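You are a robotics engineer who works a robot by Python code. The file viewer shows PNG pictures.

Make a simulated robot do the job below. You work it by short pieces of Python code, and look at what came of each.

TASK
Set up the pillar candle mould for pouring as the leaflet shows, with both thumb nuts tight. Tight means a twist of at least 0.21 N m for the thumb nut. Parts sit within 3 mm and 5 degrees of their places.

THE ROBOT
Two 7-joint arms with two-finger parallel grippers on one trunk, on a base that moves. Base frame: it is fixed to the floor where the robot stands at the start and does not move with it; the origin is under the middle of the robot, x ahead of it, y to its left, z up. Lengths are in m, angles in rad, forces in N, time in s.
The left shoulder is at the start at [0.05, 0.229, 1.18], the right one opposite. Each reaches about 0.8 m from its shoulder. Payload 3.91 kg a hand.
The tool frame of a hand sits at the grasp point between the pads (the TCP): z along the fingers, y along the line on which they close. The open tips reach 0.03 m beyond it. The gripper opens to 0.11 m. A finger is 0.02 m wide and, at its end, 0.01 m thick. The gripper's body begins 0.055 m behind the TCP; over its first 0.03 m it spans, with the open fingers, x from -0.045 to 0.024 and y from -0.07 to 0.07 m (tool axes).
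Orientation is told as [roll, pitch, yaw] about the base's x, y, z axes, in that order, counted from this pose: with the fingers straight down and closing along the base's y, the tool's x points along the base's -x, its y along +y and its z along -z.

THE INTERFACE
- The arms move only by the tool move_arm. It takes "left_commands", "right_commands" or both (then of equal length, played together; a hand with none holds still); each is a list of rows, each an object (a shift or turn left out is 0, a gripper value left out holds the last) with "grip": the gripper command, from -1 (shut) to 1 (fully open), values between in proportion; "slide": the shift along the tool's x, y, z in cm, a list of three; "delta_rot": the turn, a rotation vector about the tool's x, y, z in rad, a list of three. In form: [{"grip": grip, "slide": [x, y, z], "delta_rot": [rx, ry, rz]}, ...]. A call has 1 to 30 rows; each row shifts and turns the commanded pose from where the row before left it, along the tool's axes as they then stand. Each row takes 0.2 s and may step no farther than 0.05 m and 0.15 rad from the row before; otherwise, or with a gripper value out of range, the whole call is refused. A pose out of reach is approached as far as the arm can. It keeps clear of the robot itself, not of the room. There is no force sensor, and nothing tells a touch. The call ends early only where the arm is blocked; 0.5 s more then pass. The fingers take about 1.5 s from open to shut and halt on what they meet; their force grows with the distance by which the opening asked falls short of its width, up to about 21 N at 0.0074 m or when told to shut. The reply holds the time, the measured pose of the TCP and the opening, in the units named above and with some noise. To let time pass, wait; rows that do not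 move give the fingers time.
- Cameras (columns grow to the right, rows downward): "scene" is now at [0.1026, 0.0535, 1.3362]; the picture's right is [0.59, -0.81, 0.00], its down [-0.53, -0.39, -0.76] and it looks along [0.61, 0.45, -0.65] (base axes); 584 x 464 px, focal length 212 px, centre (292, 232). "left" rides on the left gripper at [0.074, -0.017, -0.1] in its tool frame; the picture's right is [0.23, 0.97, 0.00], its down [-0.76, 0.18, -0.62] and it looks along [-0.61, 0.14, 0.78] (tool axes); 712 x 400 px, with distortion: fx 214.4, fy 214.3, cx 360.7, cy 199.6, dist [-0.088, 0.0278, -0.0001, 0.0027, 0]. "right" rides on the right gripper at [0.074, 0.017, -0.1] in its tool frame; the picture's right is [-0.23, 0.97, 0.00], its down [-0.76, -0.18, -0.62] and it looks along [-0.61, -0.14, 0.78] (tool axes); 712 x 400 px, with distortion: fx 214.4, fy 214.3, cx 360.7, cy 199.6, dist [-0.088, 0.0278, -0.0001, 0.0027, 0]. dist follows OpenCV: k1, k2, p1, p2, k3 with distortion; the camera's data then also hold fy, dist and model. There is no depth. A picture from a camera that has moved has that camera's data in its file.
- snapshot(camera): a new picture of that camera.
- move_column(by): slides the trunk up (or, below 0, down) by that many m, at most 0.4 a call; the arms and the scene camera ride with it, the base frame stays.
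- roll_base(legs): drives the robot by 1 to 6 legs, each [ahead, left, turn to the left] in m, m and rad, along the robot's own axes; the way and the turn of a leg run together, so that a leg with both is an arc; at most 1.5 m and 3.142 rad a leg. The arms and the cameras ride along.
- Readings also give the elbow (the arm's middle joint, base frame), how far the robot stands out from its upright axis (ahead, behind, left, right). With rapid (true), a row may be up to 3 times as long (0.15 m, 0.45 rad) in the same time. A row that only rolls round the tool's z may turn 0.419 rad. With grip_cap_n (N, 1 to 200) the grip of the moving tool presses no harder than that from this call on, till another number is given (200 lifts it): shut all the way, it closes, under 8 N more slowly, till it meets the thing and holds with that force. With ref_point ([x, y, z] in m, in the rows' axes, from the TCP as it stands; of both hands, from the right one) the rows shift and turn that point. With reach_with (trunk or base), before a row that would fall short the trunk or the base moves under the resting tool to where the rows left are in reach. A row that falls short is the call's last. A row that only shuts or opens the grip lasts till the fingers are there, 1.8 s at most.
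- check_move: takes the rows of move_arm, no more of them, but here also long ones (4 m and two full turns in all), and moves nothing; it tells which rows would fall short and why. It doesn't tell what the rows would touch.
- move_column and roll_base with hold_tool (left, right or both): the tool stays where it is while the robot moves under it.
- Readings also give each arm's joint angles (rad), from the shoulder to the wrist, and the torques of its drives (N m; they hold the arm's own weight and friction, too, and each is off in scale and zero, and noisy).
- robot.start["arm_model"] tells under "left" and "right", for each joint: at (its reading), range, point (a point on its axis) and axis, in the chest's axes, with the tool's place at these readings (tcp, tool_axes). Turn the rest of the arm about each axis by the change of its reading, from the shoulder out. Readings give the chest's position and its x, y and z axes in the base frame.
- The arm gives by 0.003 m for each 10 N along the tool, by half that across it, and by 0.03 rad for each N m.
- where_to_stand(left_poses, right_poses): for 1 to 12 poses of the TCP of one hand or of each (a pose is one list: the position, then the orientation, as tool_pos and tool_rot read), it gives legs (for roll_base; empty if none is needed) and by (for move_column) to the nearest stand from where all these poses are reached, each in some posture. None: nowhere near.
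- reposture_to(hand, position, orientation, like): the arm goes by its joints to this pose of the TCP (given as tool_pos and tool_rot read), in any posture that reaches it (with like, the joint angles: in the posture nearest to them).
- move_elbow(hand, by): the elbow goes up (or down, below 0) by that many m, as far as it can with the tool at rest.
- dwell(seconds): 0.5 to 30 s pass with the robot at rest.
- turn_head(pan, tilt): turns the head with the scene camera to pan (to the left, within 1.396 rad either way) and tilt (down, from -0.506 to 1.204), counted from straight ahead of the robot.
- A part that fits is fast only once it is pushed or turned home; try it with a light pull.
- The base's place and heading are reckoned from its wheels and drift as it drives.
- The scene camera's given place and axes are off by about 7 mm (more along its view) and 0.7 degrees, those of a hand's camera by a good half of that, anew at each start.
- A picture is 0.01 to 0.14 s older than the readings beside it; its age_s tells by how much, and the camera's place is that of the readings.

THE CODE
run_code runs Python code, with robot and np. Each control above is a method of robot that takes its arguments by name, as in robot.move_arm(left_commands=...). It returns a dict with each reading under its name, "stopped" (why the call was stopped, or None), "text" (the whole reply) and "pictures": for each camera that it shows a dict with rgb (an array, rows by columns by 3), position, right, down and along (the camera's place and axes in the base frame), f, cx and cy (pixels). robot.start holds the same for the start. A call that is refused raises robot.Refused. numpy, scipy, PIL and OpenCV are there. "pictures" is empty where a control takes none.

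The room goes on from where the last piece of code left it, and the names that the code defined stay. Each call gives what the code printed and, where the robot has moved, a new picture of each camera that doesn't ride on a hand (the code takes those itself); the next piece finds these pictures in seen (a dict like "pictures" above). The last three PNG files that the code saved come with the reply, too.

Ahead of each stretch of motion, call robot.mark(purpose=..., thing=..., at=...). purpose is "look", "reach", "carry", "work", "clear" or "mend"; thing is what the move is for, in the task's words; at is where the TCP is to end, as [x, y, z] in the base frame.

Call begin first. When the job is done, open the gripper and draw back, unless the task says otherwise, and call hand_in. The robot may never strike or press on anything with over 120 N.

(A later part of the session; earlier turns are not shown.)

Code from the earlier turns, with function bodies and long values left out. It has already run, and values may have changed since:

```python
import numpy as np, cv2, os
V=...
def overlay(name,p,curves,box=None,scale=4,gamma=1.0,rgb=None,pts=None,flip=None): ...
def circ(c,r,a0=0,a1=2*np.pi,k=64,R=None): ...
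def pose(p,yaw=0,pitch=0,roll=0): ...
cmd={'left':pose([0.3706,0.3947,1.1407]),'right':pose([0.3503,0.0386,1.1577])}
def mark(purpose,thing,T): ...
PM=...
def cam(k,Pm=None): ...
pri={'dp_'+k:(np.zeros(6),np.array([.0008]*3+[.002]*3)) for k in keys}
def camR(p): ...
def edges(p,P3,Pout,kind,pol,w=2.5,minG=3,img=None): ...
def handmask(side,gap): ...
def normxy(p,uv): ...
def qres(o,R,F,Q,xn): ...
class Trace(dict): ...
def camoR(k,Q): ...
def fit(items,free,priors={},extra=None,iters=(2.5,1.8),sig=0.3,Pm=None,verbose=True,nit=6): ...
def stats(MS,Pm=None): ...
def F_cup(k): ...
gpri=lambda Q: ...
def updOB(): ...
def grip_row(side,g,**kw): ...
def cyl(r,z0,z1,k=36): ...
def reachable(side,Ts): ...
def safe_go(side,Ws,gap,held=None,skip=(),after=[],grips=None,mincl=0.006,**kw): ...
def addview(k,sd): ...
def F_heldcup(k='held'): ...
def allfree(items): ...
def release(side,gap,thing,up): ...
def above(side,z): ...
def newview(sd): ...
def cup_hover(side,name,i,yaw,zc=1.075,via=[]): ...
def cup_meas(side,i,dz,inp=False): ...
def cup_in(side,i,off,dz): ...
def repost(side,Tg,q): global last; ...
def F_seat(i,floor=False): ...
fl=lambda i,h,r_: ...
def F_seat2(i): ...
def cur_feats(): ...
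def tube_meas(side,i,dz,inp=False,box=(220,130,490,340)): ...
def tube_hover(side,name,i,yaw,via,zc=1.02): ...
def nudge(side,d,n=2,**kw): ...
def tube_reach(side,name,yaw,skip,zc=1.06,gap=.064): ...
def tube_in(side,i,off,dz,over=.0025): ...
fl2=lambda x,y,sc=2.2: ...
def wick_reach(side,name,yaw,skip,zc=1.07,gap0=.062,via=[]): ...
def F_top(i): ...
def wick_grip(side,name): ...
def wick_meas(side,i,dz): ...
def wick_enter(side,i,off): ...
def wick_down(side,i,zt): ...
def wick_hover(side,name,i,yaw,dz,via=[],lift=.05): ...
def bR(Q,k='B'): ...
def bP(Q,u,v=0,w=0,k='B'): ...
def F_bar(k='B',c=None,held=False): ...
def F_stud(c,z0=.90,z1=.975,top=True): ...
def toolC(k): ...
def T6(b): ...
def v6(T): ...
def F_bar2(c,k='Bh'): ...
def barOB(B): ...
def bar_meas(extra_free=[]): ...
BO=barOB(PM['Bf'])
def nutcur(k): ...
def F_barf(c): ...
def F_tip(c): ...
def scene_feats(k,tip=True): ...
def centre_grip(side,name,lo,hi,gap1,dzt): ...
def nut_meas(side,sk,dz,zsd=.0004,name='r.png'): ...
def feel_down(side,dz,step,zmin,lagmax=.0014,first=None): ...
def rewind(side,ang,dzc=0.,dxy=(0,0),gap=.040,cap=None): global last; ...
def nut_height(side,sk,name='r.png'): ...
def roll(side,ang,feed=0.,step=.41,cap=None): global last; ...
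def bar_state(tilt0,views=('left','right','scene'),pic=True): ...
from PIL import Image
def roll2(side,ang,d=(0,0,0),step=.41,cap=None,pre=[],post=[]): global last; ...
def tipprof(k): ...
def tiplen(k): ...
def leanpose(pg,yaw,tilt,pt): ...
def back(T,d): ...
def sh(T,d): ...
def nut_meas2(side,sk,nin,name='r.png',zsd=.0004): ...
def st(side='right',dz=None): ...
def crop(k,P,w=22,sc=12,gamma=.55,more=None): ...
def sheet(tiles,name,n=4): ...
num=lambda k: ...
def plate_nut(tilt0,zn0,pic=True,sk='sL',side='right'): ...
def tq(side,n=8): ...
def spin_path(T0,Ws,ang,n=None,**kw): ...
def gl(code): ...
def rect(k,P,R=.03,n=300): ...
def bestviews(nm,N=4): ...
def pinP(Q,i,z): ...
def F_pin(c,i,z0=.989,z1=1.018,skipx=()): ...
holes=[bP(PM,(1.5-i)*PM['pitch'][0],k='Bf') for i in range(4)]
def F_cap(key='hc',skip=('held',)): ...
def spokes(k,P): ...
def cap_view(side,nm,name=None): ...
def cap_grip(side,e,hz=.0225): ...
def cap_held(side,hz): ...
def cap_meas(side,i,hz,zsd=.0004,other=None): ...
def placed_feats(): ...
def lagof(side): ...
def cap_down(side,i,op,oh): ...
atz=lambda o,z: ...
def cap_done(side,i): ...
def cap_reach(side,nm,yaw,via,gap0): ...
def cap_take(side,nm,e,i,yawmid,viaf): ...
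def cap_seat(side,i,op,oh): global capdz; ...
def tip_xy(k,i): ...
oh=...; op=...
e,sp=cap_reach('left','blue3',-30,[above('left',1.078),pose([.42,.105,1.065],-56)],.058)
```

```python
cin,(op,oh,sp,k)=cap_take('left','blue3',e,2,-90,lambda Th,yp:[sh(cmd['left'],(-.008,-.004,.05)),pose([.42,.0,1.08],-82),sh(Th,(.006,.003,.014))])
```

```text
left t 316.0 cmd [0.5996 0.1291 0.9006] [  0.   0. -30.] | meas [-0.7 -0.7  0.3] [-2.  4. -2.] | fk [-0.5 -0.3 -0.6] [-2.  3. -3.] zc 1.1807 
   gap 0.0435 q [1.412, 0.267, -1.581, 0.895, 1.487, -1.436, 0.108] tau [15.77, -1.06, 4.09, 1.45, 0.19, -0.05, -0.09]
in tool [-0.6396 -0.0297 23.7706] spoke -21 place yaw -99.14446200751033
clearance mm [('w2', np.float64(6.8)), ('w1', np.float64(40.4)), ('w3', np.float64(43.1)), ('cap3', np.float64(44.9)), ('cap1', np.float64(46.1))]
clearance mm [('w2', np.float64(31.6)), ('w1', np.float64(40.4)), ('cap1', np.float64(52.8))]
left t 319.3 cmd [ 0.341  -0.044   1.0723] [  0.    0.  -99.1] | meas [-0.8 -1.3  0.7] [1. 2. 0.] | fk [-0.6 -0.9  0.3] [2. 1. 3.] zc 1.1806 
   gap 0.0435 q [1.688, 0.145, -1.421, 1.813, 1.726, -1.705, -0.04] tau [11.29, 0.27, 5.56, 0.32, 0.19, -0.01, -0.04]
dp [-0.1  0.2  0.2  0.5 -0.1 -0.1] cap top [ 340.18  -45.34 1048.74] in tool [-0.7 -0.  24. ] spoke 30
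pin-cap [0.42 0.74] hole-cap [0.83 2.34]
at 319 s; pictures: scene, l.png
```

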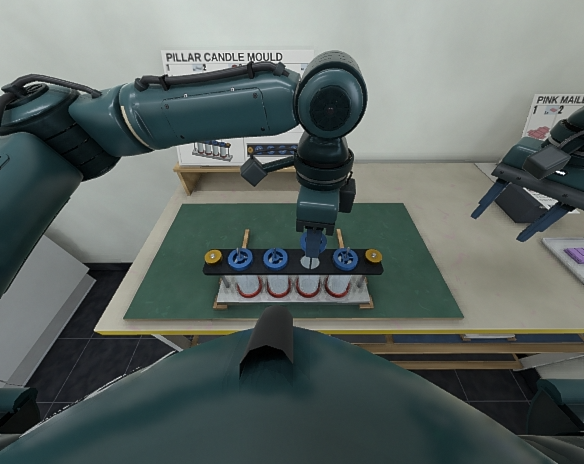

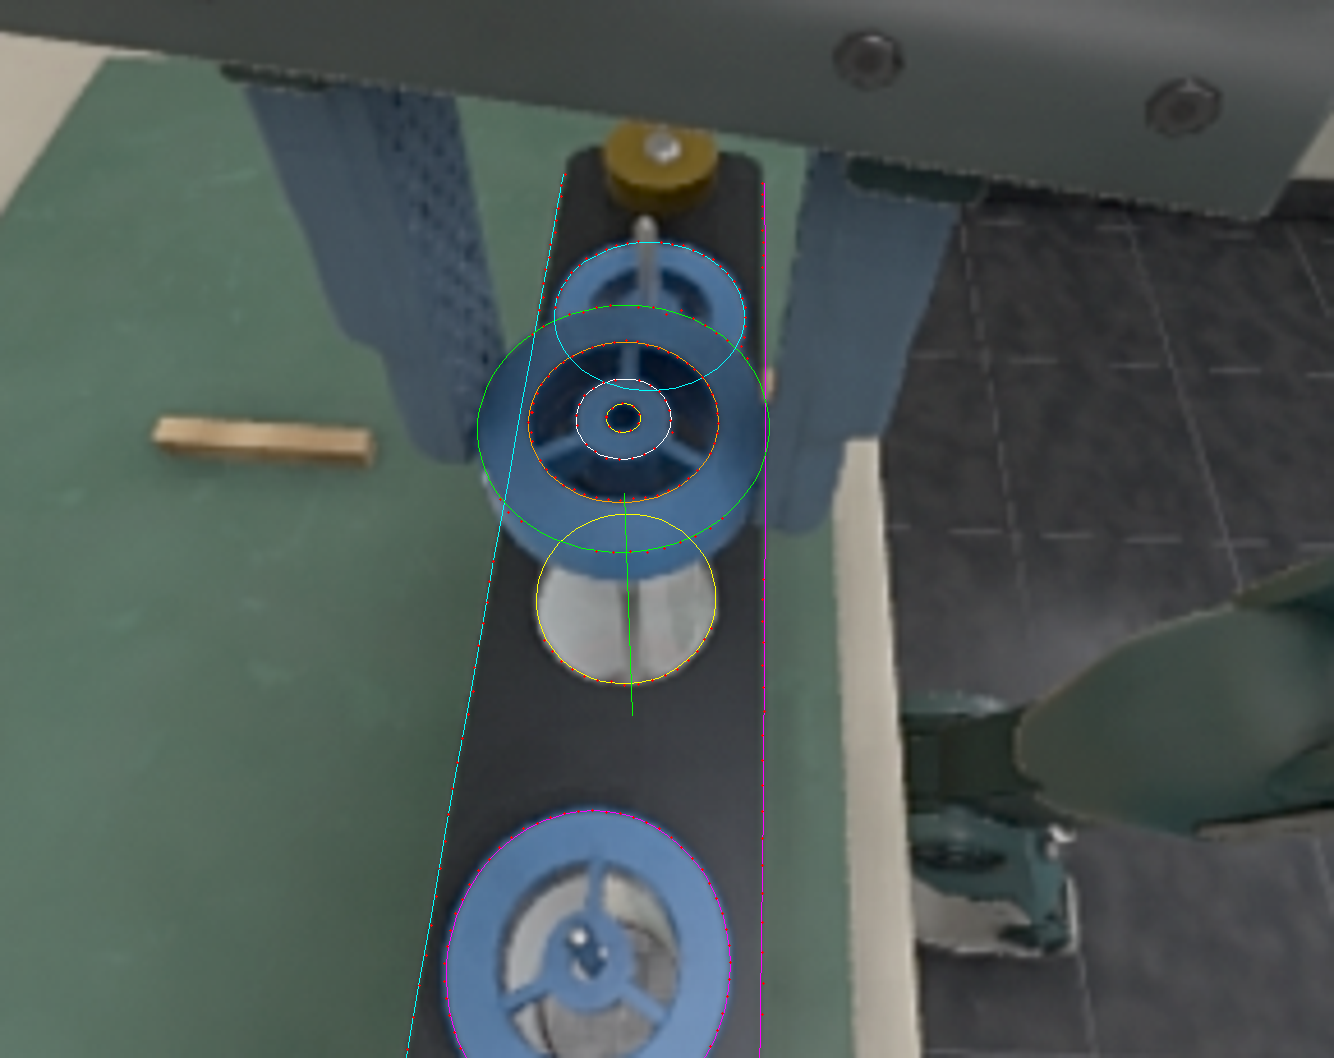

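```python
res=cap_seat('left',2,op-[.0001,.0003],oh-[.0001,.0004])
```

```text
t 320.4 cap top 1.0344 err [-1.8 -0.6 -0.5] tau [11.34, 0.16, 5.54, 0.11, 0.21, -0.05, -0.1] gap 0.0435
  t 321.6 cap top 1.0036 err [-1.5 -0.4 -0.6] tau [11.17, -0.05, 5.2, 0.45, 0.08, 0.0, -0.1] gap 0.0435
dp [ 0.3  0.4  0.6 -1.5 -0.8  1.8] cap top [ 340.64  -43.05 1003.89] in tool [-1.   0.  24.3] spoke 34
pin-cap [-0.04 -1.55] hole-cap [0.37 0.05]
  t 322.7 cap top 0.9970 err [-0.5 -0.7  0.2] tau [11.5, 0.15, 5.5, 0.79, 0.08, -0.03, -0.02] gap 0.0435
  t 323.3 cap top 0.9956 err [-0.8 -0.6  2.2] tau [10.05, -0.59, 3.82, 0.88, -0.01, 0.02, -0.01] gap 0.0435
dp [ 0.1  0.5  0.8 -0.9 -0.7  1.8] cap top [341.44 -42.78 996.4 ] in tool [-0.7 -0.1 23.8] spoke 36
pin-cap [-0.84 -1.82] hole-cap [-0.43 -0.23]
at 323 s; pictures: scene, l.png
```

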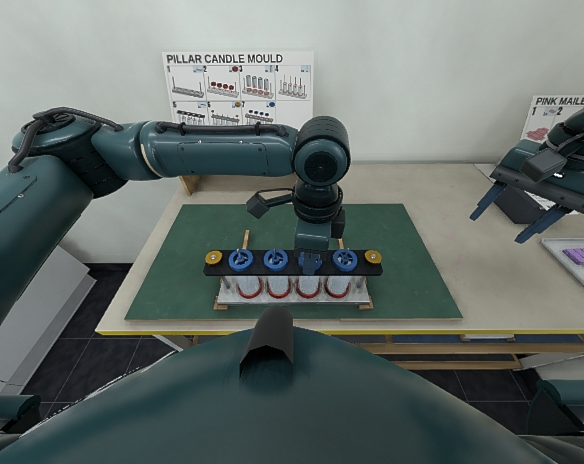

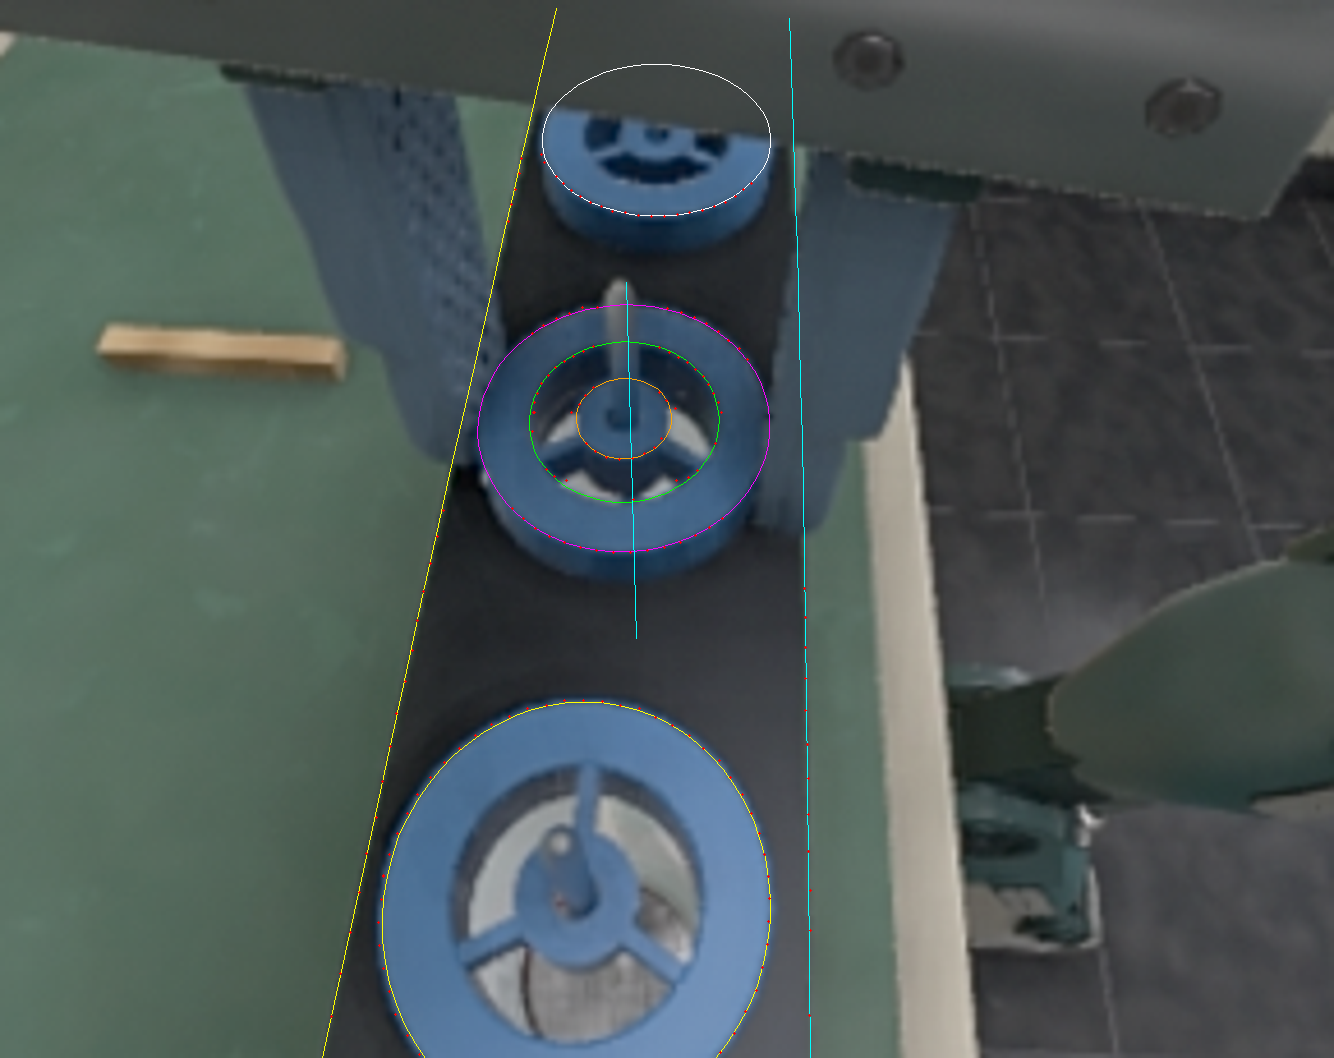

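```python
cap_done('left',2)
Tpk=pose([.36,.33,1.10],-35); mark('clear','blue cap',Tpk)
safe_go('left',[above('left',1.092),Tpk],.058,skip=tuple(BO),mincl=.004,blend=.025)
kf=[newview('left'),newview('right'),addview('S300','scene')]
pr={'dp_'+k:pri['dp_'+k] for k in kf}; pr['Bf']=(PM['Bf'].copy(),np.array([.002,.002,.002,.01,.01,.01]))
for j in range(4): pr['cap%d'%j]=(PM['cap%d'%j].copy(),.003)
PM['nLt']=np.array([*PM['sL'],1.0013]); PM['nRt']=np.array([*PM['sR'],1.0013])
Fnn=[(a,'c',(lambda a:lambda Q:(Q[a+'t'],Q['rnut'][0]))(a),'all','gray',0,(a,'studL','studR')+tuple(BO),4) for a in('nL','nR')]
for a in('nLt','nRt'): pr[a]=(PM[a].copy(),.003)
MS=fit([(k,scene_feats(k,False)+placed_feats()+Fnn) for k in kf],list(pr),pr,iters=(2.5,1.8,1.5))
for j in range(4): print(j,'cap - hole',((PM['cap%d'%j]-bP(PM,(1.5-j)*PM['pitch'][0],k='Bf'))*1e3).round(1))
Image.fromarray(V['S300']['rgb'][225:325,180:410]).resize((1610,700),Image.LANCZOS).save('s.png')
Image.fromarray(V[kf[0]]['rgb']).rotate(180).resize((1424,800),Image.LANCZOS).save('l.png')
Image.fromarray(V[kf[1]]['rgb']).rotate(180).resize((1424,800),Image.LANCZOS).save('r.png')
```

```text
clearance mm [('cap2', np.float64(5.5)), ('t2', np.float64(17.1)), ('w2', np.float64(25.8)), ('cap1', np.float64(33.1))]
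left t 327.0 cmd [0.36 0.33 1.1 ] [  0.   0. -35.] | meas [-0.9 -1.2 -0.4] [-6.  2. -6.] | fk [-0.9 -0.2 -0.2] [-4.  1. -4.] zc 1.1835 
   gap 0.0584 q [1.674, 1.311, -1.316, 2.075, 1.775, -1.864, 0.183] tau [7.21, -2.03, 4.58, -0.09, 0.09, -0.14, -0.02]
dp_L157 [-0.4  -0.57  0.36 -1.16 -0.6   0.75] +- [0.43 0.45 0.59 1.26 1.34 0.88]
dp_R158 [0. 0. 0. 0. 0. 0.] +- [0.8 0.8 0.8 2.  2.  2. ]
dp_S300 [-0.03 -0.03 -0.04 -0.23  0.3   0.08] +- [0.55 0.63 0.46 1.09 1.26 1.21]
Bf [342.45 -11.43 983.46   8.71  16.26   7.54] +- [0.26 0.44 0.58 2.27 7.01 1.65]
cap0 [340.65  88.81 996.25] +- [0.24 0.33 0.37]
cap1 [340.97  22.79 996.21] +- [0.24 0.37 0.39]
cap2 [341.19 -43.66 995.86] +- [0.28 0.41 0.43]
cap3 [ 341.27 -108.84  995.74] +- [0.32 0.44 0.48]
nLt [ 340.47  138.55 1000.97] +- [0.23 0.31 0.37]
nRt [ 342.49 -161.05  999.95] +- [0.38 0.52 0.54]
0 cap - hole [-1.1  1.4 11.9]
1 cap - hole [-1.2  1.3 12.5]
2 cap - hole [-1.5  0.7 12.7]
3 cap - hole [-1.9  1.4 13.2]
at 327 s; pictures: scene, s.png, l.png, r.png
```

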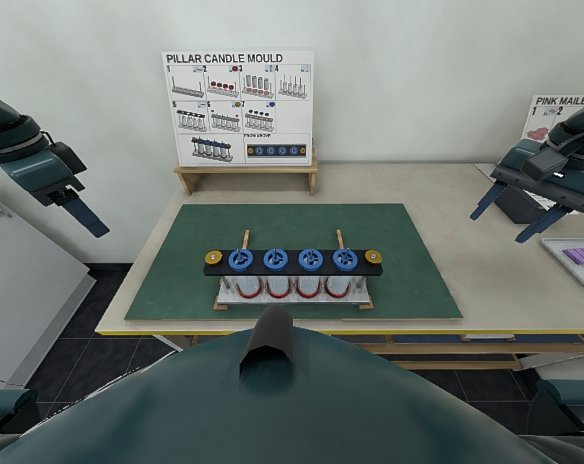

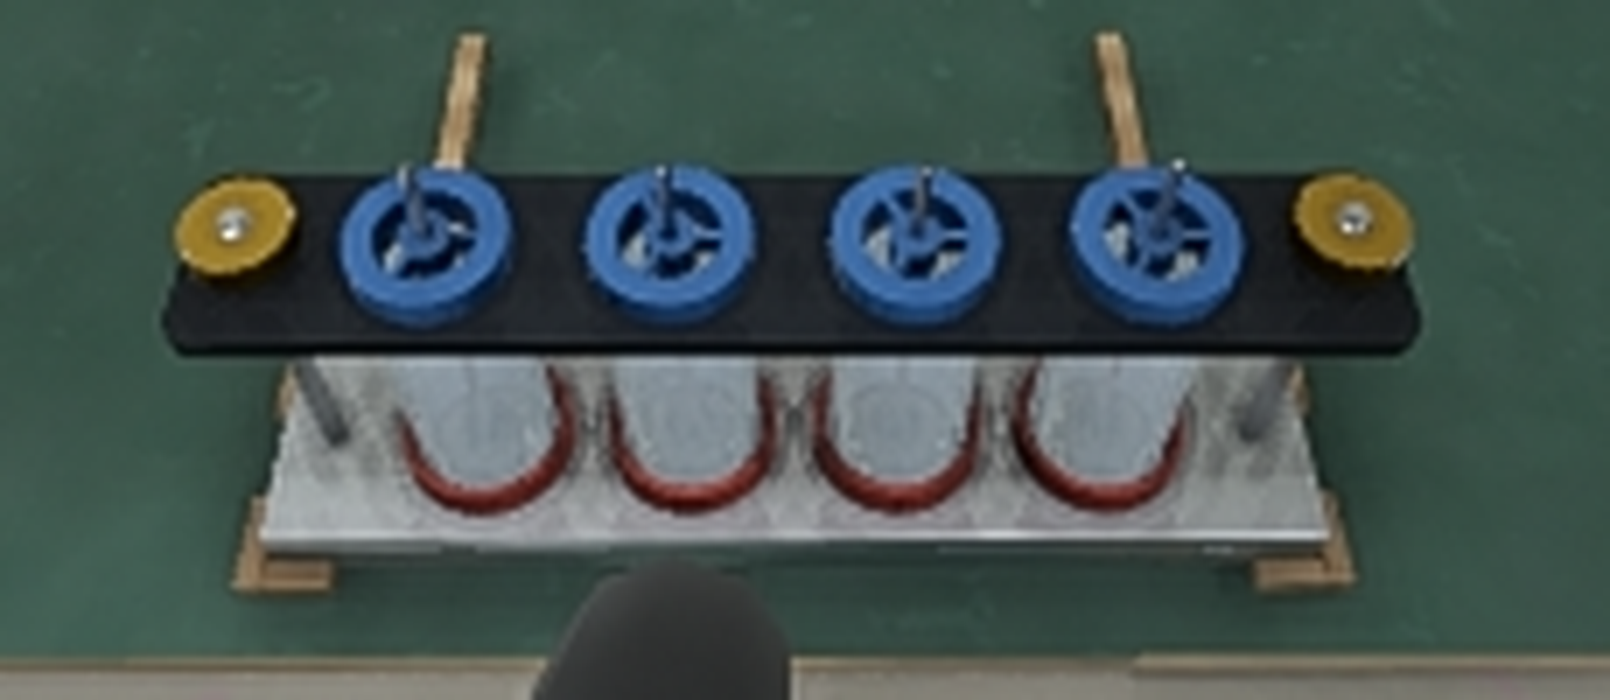

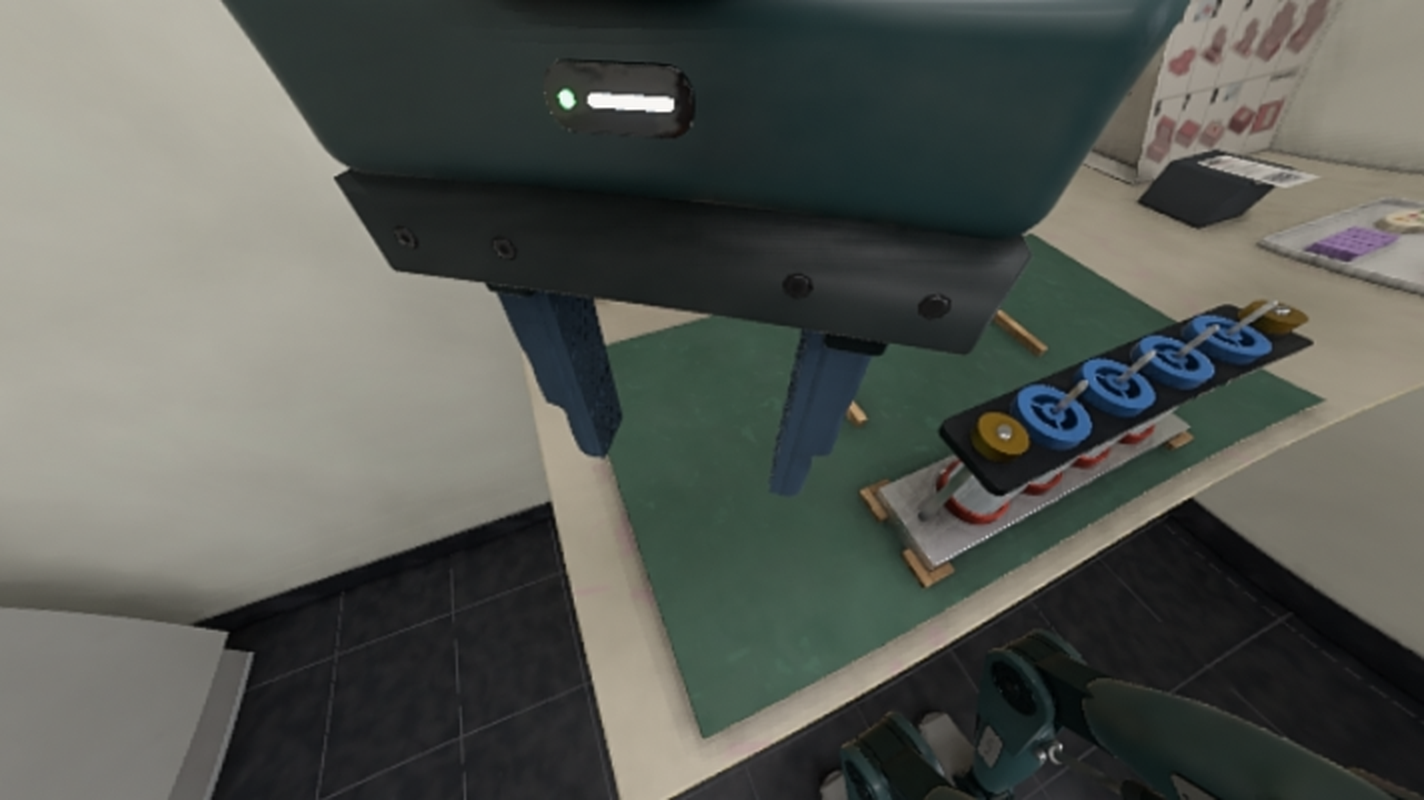

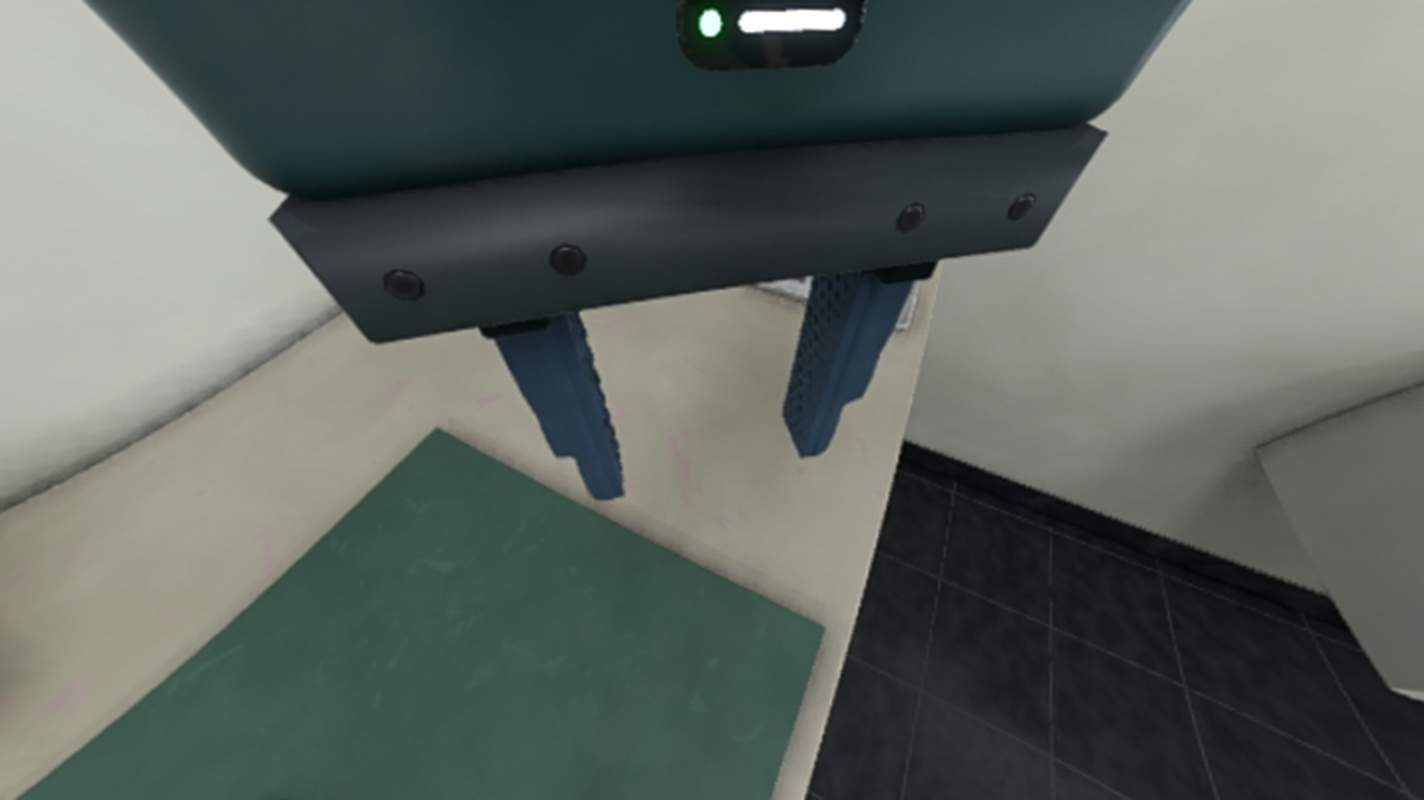

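```python
PM['Bf']=np.array([.34096,-.01005,.98594,-.00036,.00113,.00166])
def outline():
    o=[]
    for w in(0,-PM['bt'][0]):
        o.append(np.array([bP(PM,a,b,w,k='Bf') for a,b in [(s_,PM['bw'][0]) for s_ in np.linspace(-.168,.168,30)]+[(s_,-PM['bw'][0]) for s_ in np.linspace(.168,-.168,30)]+[(-.168,PM['bw'][0])]]))
    return o
extra=outline()+[circ([*holes[j][:2],.996],.0224) for j in range(4)]+[circ([*PM[a],1.0013],.0149) for a in('sL','sR')]+[circ([*holes[j][:2],1.026],.001) for j in range(4)]
overlay('l.png',cam(kf[0]),extra,(455,135,675,265),6.4,.7)
overlay('s.png',cam('S300'),extra,(195,240,395,290),8,.7)
for j in range(4): print(j,((PM['cap%d'%j]-holes[j])*1e3).round(1))
```

```text
0 [-0.1 -0.  10.3]
1 [ 0.1 -0.1 10.3]
2 [ 0.2 -0.7  9.9]
3 [0.2 0.1 9.8]
at 327 s; pictures: l.png, s.png
```

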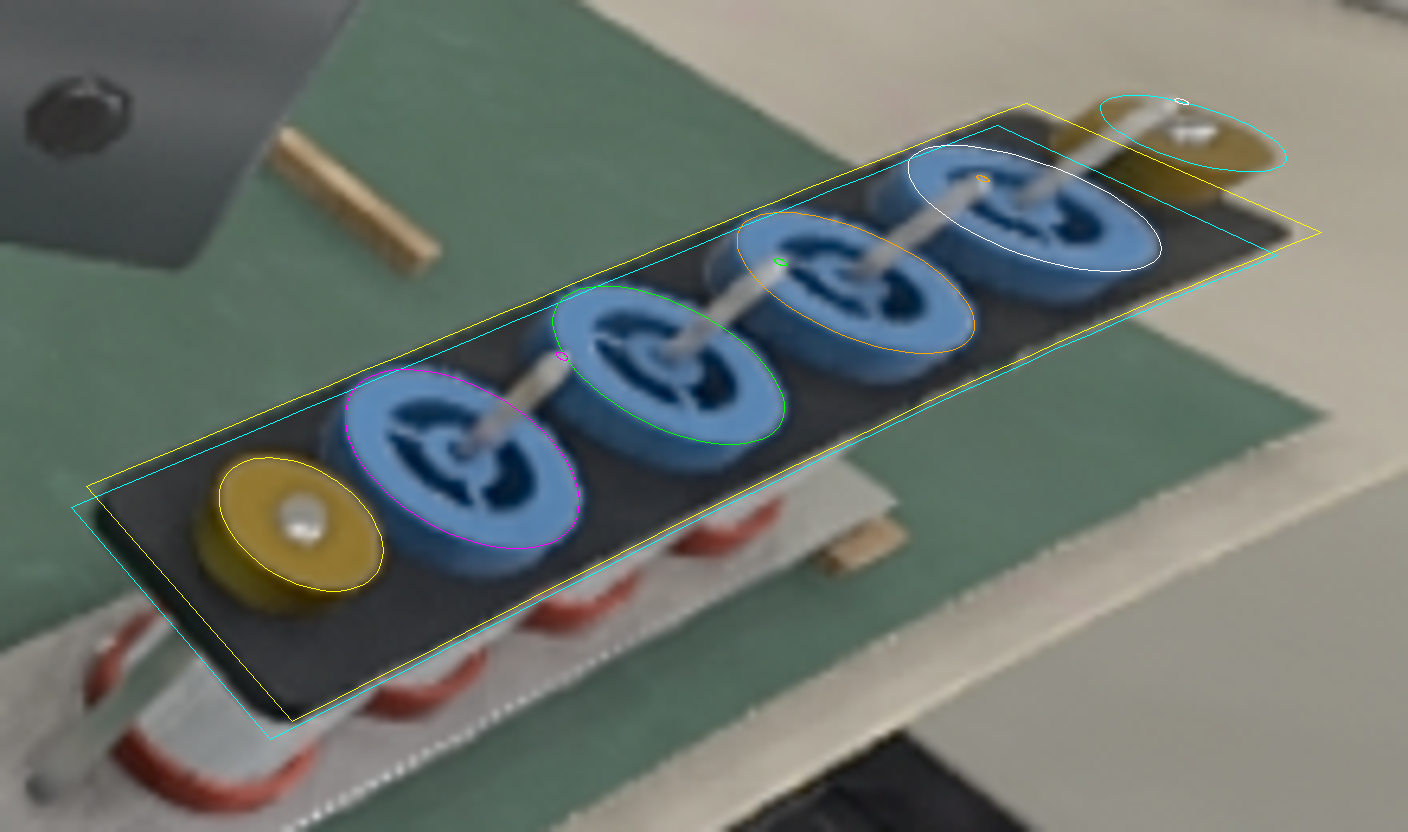

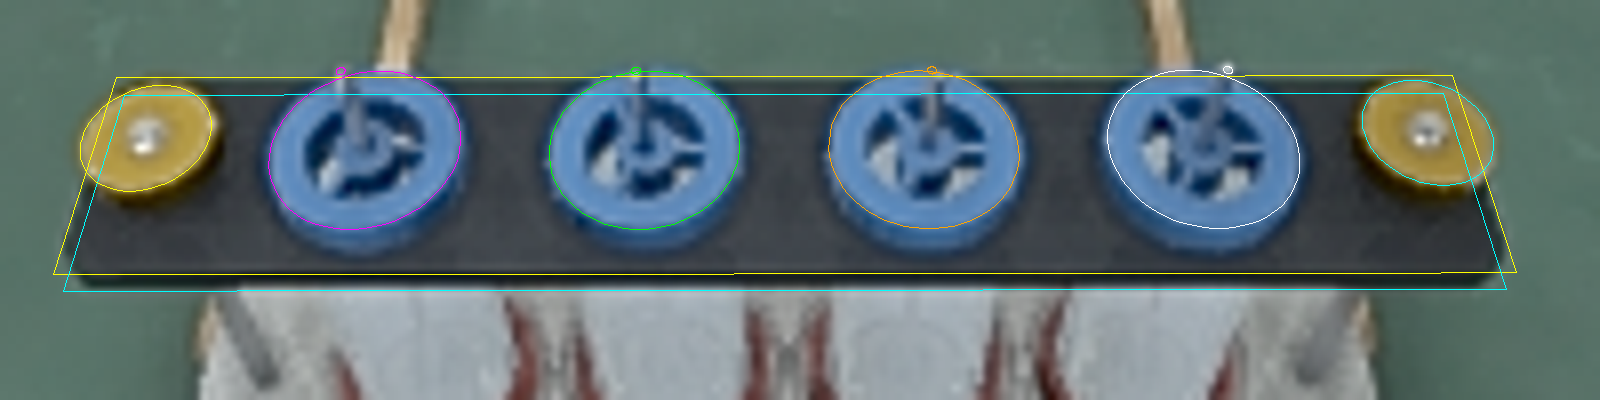

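Request:
hand_in()

```text
Handed in.
```

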